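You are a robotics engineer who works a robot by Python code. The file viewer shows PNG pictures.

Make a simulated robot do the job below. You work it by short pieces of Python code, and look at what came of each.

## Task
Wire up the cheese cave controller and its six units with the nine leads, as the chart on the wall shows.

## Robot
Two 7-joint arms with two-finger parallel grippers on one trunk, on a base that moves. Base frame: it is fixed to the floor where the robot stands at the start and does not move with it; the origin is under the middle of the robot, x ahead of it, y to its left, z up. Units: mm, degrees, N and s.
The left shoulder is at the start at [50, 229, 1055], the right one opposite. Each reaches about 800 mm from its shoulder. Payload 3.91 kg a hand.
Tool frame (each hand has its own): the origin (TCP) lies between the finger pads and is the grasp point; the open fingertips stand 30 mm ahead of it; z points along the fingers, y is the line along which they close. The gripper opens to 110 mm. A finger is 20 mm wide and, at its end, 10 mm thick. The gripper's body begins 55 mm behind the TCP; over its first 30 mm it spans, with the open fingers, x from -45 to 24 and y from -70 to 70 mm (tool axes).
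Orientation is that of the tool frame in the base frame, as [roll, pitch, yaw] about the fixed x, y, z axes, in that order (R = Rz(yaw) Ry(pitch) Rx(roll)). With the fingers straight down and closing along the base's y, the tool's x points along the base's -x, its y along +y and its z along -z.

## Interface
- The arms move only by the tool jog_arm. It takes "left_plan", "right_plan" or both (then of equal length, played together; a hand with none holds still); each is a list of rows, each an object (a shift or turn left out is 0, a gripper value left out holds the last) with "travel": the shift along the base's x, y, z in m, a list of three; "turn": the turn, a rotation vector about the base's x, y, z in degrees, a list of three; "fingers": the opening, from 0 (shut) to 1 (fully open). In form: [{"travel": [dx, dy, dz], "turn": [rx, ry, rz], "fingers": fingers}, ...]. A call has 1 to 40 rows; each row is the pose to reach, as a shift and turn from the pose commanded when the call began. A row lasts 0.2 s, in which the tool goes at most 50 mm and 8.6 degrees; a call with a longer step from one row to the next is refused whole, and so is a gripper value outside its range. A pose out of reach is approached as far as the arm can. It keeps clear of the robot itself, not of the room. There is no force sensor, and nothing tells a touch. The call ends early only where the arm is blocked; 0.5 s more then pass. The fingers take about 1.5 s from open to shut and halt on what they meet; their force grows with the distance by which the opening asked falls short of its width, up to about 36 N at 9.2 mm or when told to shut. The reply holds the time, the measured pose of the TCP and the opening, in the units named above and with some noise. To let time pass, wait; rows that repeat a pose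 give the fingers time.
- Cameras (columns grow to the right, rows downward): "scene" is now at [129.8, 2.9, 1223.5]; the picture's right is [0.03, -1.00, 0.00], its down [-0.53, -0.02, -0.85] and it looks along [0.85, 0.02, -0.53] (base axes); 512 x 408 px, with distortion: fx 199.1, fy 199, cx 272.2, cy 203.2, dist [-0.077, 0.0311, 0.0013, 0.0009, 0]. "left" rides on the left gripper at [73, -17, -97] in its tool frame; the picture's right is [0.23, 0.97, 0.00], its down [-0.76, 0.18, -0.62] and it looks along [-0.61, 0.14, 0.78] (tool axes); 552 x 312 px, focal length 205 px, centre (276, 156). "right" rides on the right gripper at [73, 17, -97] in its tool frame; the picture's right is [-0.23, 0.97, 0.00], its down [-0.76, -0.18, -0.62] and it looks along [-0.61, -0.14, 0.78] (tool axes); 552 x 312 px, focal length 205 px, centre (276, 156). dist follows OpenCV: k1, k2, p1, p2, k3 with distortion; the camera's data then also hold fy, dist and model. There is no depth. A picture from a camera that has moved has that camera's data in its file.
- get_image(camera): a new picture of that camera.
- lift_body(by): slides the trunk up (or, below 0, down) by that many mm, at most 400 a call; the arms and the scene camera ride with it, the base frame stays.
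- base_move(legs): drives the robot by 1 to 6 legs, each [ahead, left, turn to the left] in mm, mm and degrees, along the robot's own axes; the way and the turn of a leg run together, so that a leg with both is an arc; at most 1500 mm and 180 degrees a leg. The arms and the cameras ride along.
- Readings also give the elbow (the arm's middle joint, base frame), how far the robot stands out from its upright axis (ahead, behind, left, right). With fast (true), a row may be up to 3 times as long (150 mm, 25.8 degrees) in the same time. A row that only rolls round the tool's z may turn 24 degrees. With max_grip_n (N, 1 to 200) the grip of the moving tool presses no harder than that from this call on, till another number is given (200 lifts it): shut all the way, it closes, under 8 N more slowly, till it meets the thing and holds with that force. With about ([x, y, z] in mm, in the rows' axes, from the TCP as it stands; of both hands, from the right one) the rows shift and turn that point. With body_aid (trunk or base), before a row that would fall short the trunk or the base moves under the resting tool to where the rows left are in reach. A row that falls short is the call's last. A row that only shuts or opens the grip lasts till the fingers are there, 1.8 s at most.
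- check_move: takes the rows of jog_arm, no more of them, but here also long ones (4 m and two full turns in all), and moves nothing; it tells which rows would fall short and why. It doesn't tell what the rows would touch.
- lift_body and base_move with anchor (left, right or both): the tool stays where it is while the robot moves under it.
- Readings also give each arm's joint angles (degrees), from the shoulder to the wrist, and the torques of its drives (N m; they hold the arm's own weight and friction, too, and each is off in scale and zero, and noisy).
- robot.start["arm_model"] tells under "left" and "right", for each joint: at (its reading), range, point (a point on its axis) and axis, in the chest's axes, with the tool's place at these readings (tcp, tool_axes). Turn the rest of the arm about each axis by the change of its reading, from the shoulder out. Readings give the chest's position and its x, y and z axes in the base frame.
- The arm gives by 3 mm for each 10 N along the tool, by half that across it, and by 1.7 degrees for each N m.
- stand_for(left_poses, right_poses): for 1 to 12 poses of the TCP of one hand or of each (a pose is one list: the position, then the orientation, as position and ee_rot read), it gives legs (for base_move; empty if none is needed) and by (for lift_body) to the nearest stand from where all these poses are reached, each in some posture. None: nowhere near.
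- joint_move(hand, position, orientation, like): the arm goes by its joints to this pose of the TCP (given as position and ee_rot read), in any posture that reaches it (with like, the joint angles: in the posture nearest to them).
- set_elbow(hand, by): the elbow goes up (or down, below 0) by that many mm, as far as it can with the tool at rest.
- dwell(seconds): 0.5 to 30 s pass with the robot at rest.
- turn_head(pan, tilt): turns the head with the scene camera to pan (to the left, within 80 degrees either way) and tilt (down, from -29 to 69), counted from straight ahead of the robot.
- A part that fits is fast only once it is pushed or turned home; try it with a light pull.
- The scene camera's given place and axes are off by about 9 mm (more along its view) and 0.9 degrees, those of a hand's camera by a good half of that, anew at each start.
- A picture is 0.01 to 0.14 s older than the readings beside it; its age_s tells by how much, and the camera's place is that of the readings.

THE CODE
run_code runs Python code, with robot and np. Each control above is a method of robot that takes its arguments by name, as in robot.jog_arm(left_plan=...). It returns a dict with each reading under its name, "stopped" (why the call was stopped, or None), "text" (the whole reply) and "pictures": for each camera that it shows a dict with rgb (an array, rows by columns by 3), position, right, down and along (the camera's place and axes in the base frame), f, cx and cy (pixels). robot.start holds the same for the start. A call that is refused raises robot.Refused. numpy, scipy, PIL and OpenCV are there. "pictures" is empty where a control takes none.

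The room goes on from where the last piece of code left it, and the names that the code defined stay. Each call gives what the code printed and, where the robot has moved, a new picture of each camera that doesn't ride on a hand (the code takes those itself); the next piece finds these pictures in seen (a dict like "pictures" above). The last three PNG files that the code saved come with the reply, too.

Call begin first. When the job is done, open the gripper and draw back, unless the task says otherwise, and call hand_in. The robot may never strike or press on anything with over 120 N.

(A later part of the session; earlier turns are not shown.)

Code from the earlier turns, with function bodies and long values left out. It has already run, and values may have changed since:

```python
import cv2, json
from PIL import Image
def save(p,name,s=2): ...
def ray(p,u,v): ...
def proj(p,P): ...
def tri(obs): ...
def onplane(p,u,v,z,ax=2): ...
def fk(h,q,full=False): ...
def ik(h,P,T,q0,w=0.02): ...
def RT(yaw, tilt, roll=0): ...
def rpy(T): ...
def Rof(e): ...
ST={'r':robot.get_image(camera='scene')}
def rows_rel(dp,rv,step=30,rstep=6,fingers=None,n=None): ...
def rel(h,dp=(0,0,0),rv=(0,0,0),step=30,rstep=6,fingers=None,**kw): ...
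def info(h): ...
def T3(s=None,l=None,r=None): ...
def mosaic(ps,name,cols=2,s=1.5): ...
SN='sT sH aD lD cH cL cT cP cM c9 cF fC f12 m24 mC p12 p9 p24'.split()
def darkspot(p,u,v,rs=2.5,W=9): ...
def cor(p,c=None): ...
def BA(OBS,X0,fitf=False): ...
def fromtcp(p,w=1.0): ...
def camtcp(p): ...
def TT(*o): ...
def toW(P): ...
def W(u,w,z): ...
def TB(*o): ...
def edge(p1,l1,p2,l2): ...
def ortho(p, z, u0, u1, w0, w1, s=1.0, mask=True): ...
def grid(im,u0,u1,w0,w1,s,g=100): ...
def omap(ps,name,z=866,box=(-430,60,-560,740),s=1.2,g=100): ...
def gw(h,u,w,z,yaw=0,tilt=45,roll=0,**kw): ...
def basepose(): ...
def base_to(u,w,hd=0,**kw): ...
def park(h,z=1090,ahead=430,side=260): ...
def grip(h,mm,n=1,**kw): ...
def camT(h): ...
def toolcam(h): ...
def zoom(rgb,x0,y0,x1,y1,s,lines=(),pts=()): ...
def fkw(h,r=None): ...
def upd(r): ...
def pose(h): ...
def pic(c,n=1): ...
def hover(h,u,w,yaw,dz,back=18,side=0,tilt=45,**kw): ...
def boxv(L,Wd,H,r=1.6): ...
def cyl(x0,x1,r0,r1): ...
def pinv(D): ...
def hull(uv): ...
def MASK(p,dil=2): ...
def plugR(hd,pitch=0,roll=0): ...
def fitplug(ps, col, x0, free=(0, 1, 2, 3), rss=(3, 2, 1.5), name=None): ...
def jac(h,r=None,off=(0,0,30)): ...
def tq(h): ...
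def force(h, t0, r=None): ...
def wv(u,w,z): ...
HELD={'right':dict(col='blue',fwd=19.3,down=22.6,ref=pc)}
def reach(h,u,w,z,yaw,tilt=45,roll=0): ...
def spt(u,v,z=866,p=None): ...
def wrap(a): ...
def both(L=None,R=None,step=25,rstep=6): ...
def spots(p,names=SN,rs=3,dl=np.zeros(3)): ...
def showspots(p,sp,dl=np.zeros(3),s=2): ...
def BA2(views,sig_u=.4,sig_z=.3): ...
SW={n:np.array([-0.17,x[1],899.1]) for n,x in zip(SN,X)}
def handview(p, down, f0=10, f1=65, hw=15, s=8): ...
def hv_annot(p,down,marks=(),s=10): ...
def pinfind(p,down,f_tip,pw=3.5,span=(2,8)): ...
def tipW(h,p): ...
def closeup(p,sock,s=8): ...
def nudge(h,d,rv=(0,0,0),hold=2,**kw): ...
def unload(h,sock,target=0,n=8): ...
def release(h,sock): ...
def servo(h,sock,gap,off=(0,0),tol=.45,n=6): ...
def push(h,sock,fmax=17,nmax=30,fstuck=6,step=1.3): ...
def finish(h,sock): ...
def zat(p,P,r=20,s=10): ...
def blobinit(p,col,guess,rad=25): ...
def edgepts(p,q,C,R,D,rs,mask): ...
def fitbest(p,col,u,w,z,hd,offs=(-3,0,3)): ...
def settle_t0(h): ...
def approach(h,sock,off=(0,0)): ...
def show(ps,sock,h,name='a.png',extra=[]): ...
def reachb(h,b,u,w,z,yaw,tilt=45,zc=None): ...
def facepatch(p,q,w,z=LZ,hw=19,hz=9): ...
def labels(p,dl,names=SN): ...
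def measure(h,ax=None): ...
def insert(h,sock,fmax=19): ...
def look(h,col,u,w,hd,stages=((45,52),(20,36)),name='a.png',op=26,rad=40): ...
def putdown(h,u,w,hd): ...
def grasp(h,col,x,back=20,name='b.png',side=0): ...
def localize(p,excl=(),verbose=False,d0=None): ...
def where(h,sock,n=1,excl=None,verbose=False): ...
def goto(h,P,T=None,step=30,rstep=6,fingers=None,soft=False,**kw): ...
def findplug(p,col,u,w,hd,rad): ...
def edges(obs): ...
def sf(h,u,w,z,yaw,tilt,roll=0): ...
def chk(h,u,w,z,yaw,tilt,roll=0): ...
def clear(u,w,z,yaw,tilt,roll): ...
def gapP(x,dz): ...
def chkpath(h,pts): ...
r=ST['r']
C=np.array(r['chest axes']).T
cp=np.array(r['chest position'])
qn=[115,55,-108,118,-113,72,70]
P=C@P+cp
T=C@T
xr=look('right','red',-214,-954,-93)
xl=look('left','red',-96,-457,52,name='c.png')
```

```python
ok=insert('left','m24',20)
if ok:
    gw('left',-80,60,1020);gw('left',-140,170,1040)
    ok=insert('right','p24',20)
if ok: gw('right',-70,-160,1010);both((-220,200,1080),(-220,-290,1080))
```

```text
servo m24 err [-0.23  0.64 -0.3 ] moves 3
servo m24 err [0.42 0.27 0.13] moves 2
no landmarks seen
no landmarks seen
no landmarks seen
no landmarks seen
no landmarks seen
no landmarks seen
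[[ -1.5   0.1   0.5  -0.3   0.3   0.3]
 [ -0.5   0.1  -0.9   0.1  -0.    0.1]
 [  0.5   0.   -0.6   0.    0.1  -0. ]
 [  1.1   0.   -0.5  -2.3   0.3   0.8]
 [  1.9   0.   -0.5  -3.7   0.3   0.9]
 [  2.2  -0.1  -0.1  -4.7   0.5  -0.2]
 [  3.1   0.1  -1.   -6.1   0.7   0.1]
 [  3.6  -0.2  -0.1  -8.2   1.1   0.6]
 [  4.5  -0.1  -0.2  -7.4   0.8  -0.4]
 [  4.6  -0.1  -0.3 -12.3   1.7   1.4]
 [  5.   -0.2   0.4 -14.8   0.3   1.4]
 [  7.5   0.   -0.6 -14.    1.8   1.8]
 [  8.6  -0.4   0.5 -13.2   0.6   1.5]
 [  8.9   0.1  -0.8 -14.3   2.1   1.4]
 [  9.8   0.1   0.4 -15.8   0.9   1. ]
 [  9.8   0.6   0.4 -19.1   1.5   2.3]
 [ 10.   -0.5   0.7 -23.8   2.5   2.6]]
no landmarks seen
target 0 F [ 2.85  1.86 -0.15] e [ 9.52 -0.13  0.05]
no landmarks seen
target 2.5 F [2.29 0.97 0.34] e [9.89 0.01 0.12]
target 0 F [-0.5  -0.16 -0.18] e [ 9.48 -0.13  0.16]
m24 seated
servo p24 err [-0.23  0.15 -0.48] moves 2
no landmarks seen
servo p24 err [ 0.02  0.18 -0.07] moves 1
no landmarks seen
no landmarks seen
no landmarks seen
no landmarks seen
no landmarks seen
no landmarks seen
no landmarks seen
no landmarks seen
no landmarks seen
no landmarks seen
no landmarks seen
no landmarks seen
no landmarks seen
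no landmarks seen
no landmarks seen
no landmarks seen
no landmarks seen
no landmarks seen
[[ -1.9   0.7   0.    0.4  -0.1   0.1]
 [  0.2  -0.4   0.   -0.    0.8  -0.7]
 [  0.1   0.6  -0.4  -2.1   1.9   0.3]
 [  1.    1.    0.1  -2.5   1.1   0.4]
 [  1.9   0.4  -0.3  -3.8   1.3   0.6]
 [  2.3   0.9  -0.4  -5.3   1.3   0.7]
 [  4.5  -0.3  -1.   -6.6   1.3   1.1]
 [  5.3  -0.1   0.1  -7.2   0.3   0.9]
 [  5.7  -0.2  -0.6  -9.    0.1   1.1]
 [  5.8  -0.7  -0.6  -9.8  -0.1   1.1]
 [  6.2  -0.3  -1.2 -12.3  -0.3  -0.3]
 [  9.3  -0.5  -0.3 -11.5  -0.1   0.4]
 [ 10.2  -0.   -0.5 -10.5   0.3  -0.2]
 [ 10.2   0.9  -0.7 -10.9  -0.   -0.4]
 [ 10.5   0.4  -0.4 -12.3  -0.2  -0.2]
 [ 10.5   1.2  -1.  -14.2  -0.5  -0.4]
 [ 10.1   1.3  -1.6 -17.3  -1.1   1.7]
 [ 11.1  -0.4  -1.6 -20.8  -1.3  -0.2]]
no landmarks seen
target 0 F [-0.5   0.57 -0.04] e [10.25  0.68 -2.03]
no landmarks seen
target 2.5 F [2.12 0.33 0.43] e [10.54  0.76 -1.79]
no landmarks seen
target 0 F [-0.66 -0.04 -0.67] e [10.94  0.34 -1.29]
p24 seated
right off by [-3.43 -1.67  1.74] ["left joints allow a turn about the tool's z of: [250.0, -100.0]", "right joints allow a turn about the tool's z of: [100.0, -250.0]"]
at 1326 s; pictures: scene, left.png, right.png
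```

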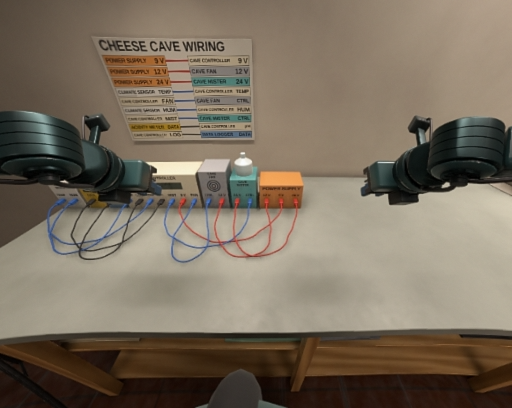

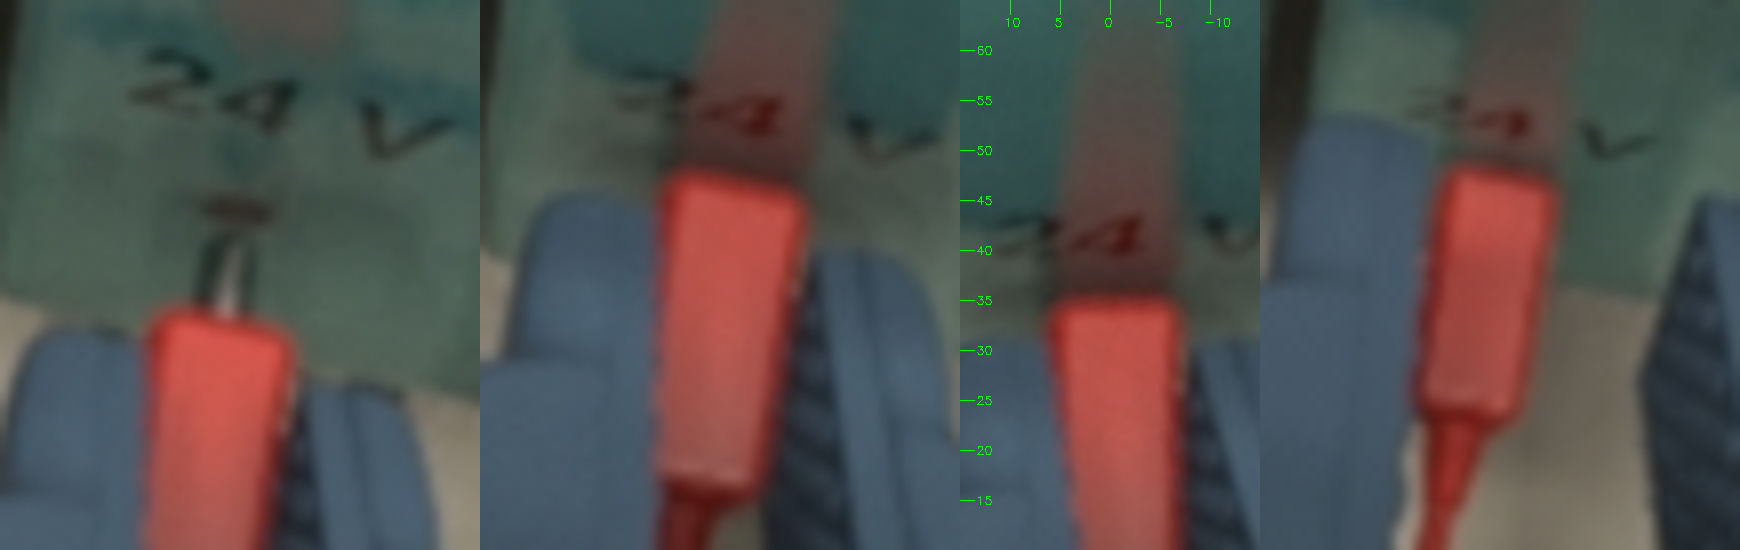

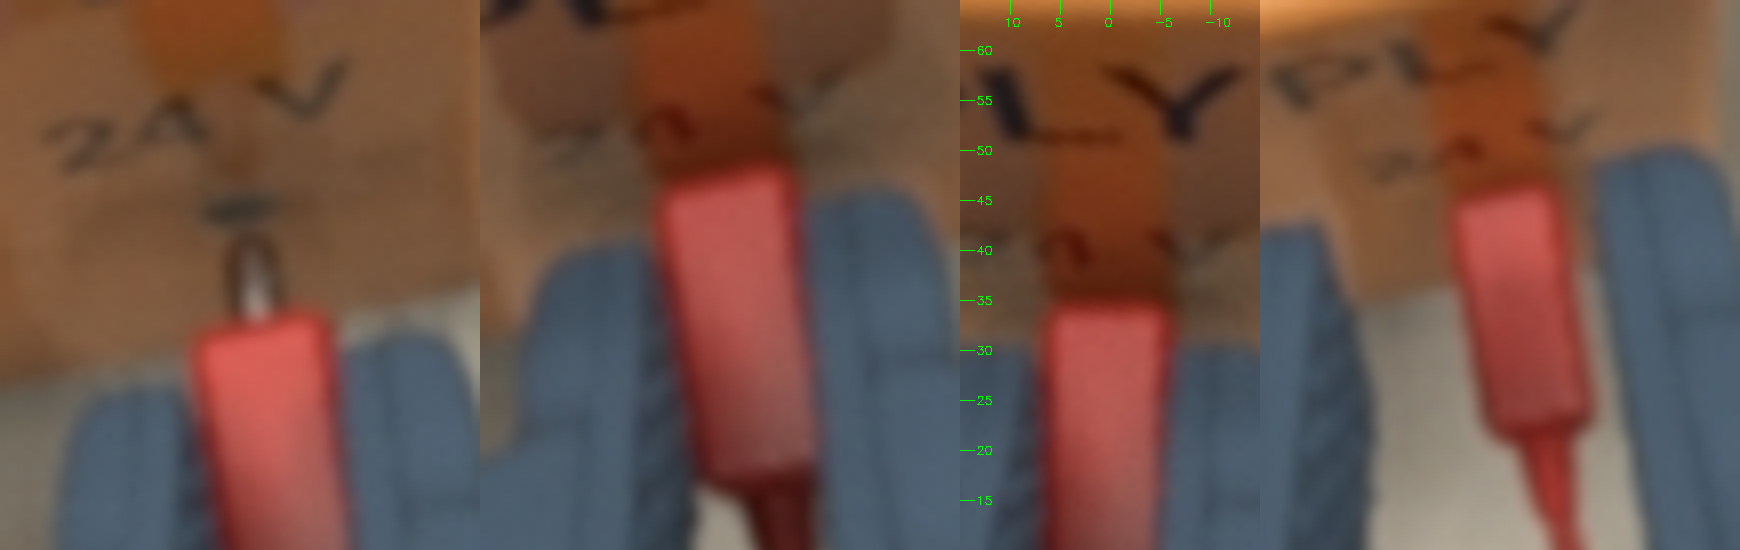

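```python
grip('left',110);grip('right',110)
base_to(-700,260)
FV=[]
gw('left',-200,520,1080)
for w in (-110,20,150):
    gw('right',-60,w,1010,0,45);upd(robot.dwell(seconds=.5));FV.append(pic('right',3))
gw('right',-220,0,1080)
for w in (290,420,600):
    gw('left',-60,w,1010,0,45);upd(robot.dwell(seconds=.5));FV.append(pic('left',3))
gw('left',-230,560,1080)
FV=[localize(p,SN)[0] for p in FV]
omap(FV,'a.png',z=903,box=(-70,30,-190,710),s=1.9,g=1000)
rows=[]
for n in SN:
    p=min(FV,key=lambda p:abs(toW(p['position'])[1]-SW[n][1])+(0 if ortho(p,903,-45,10,SW[n][1]-12,SW[n][1]+12,1)[1].all() else 300))
    im=np.ascontiguousarray(ortho(p,903,-45,15,SW[n][1]-18,SW[n][1]+18,5)[0])
    for u in (0,-26.5): cv2.line(im,(0,int((15-u)*5)),(40,int((15-u)*5)),(0,255,0),1);cv2.line(im,(140,int((15-u)*5)),(180,int((15-u)*5)),(0,255,0),1)
    cv2.putText(im,n,(4,290),0,.7,(255,255,0),2);rows.append(im)
mosaic(rows,'b.png',9,1)
upd(robot.turn_head(pan=0,tilt=18));S=pic('scene',6)
Image.fromarray(S['rgb']).crop((70,70,450,330)).resize((1520,1040),Image.LANCZOS).save('c.png')
```

```text
base [-699.33  258.65 1154.8     0.12]
at 1352 s; pictures: scene, a.png, b.png, c.png
```

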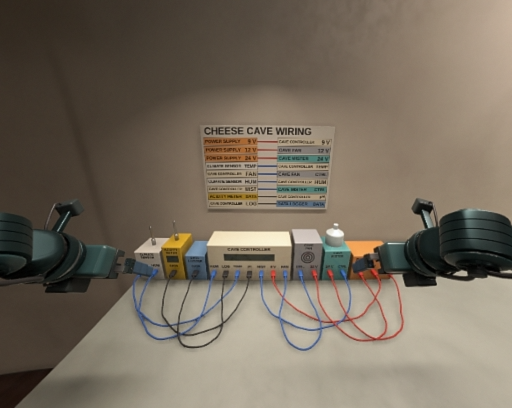

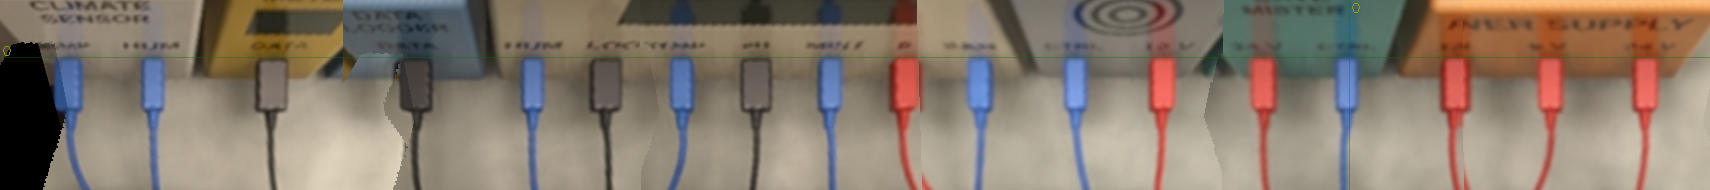

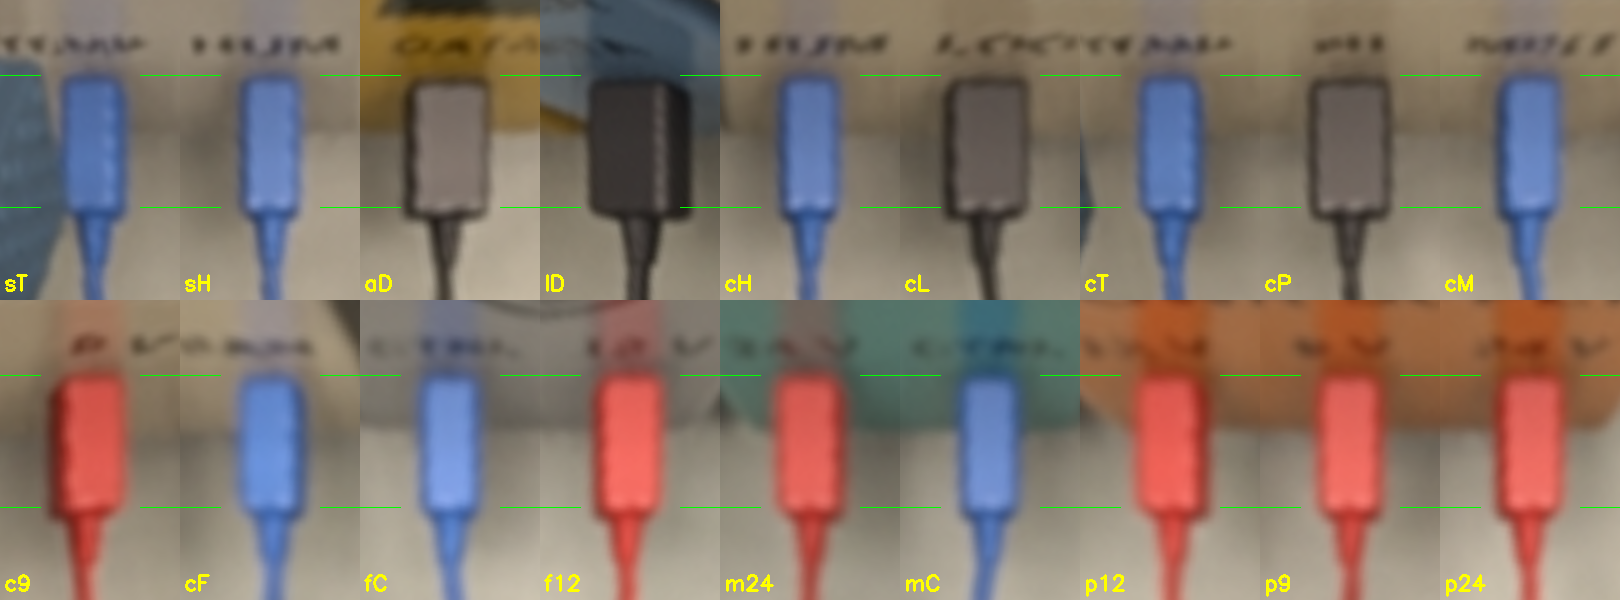

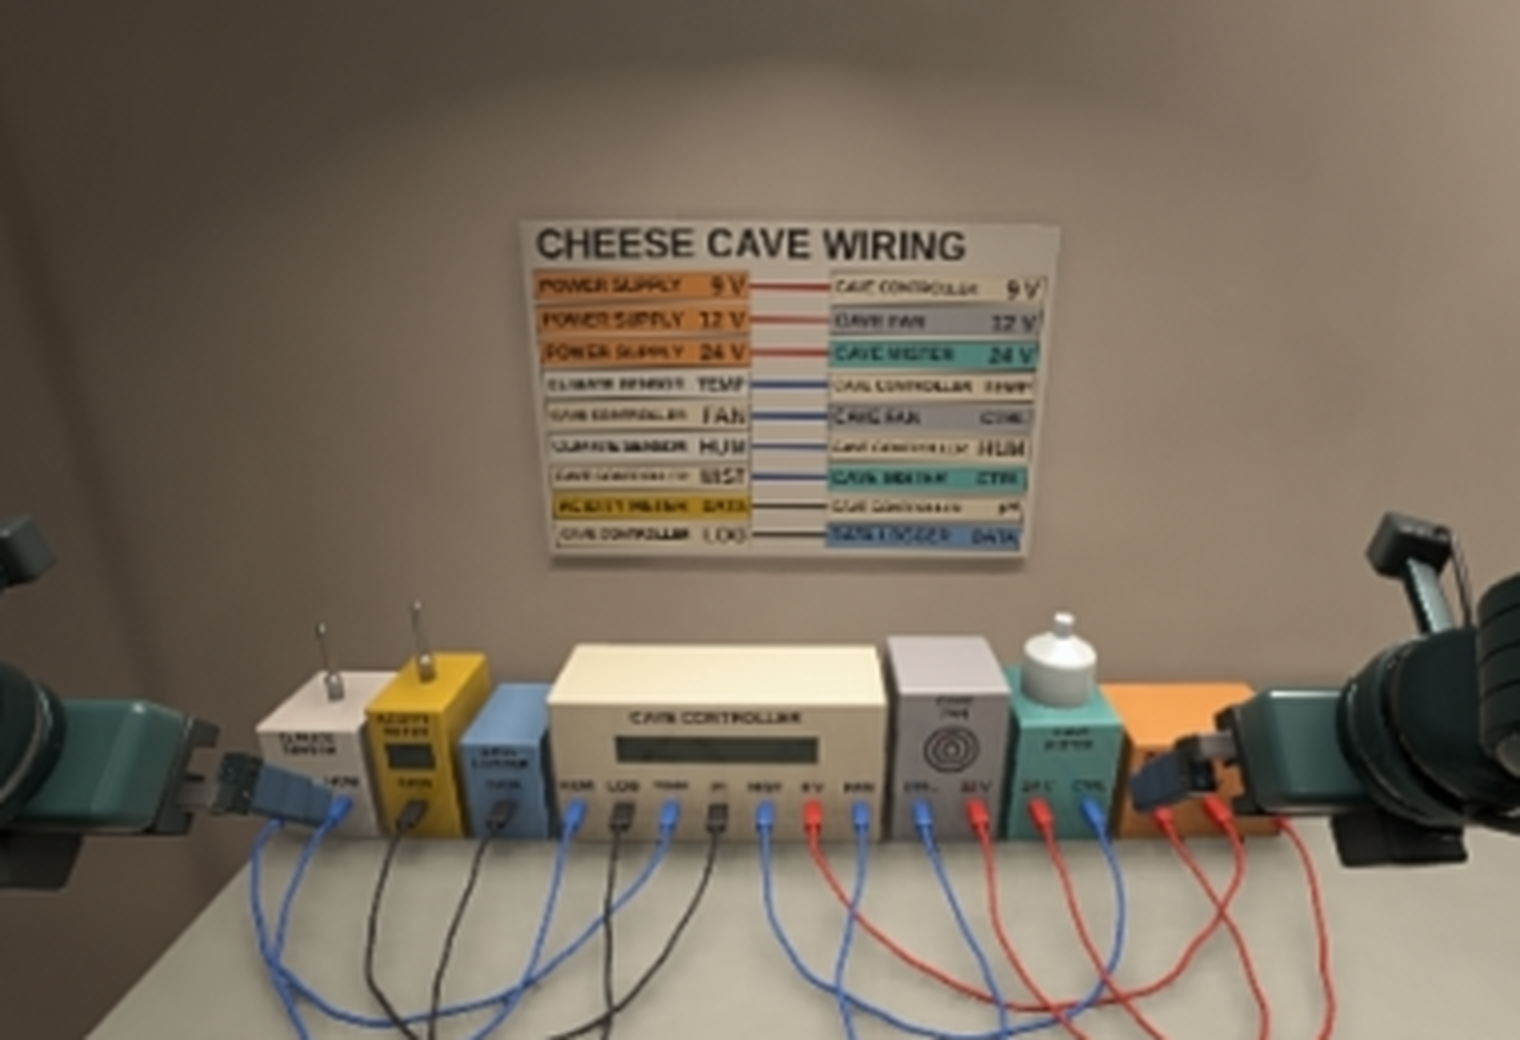

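```python
base_to(-950,258);upd(robot.turn_head(pan=0,tilt=25));upd(robot.dwell(seconds=2))
S=pic('scene',4);Image.fromarray(S['rgb']).crop((130,90,400,290)).resize((1350,1000),Image.LANCZOS).save('a.png');info('left');info('right')
```

```text
base [-952.23  258.95 1153.7     0.12]
left [565.7, 527.4, 1078.2] [179.6, -44.9, 4.0] open 109.9 q [130.9, 74.2, -122.3, 128.9, -115.4, 63.2, 61.2]
right [612.8, -28.6, 1079.7] [179.9, -44.9, 3.3] open 110.0 q [127.5, 64.9, -119.7, 128.0, -117.0, 64.8, 70.6]
at 1357 s; pictures: scene, a.png
```

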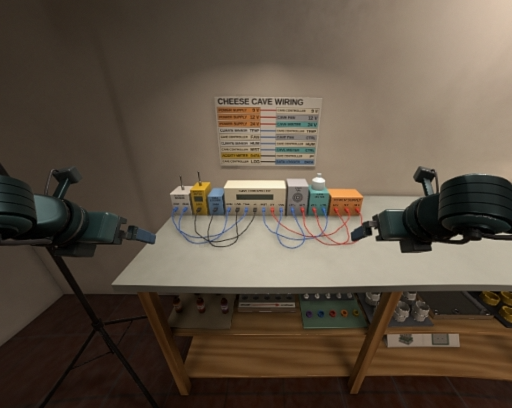

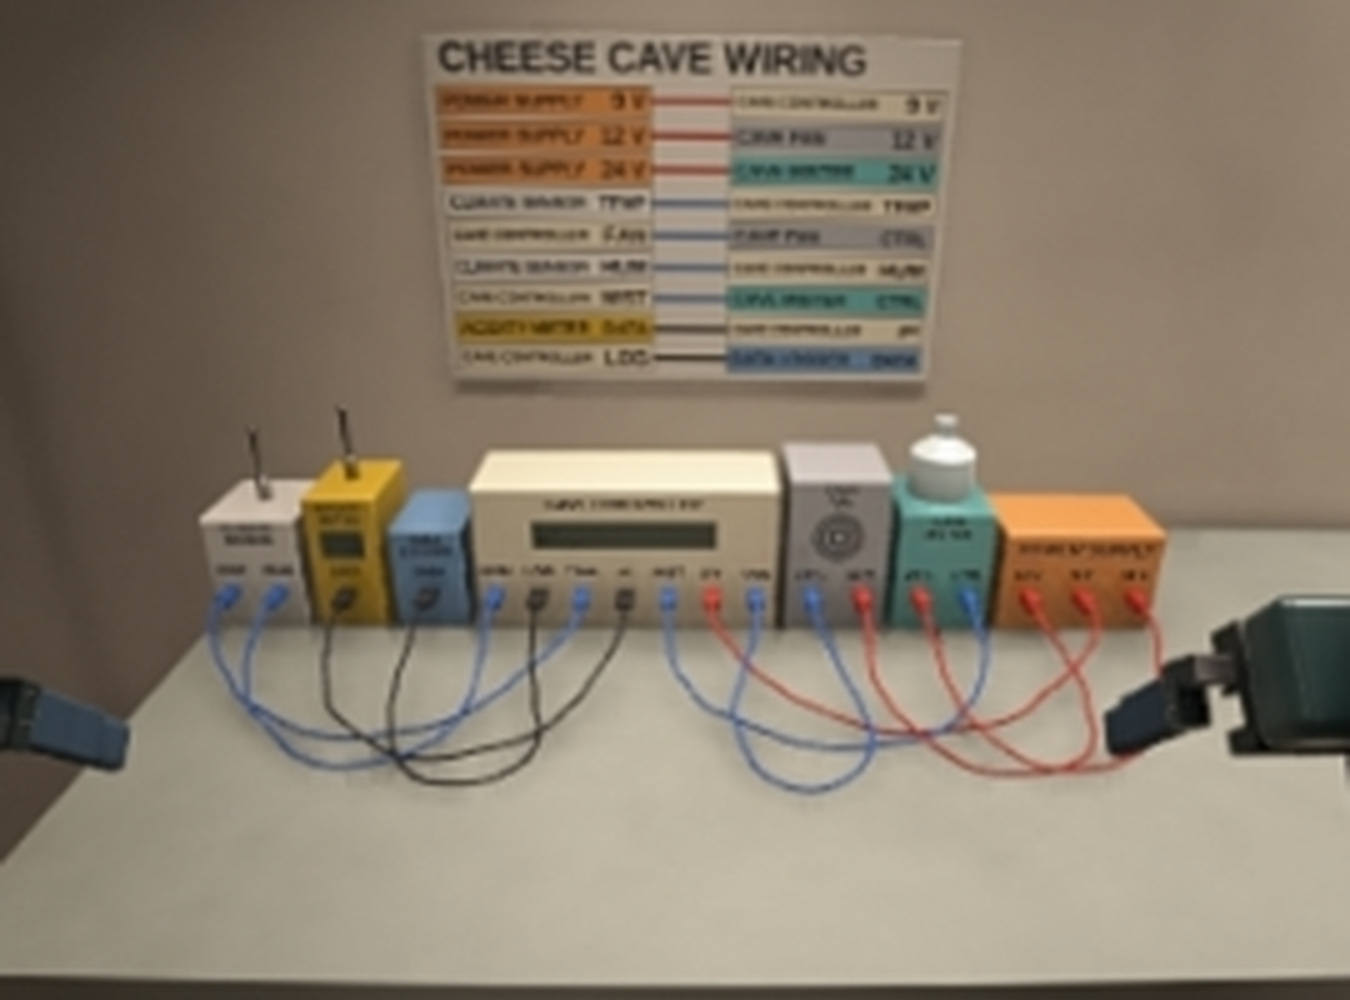

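Request:
hand_in()

```text
Handed in.
```

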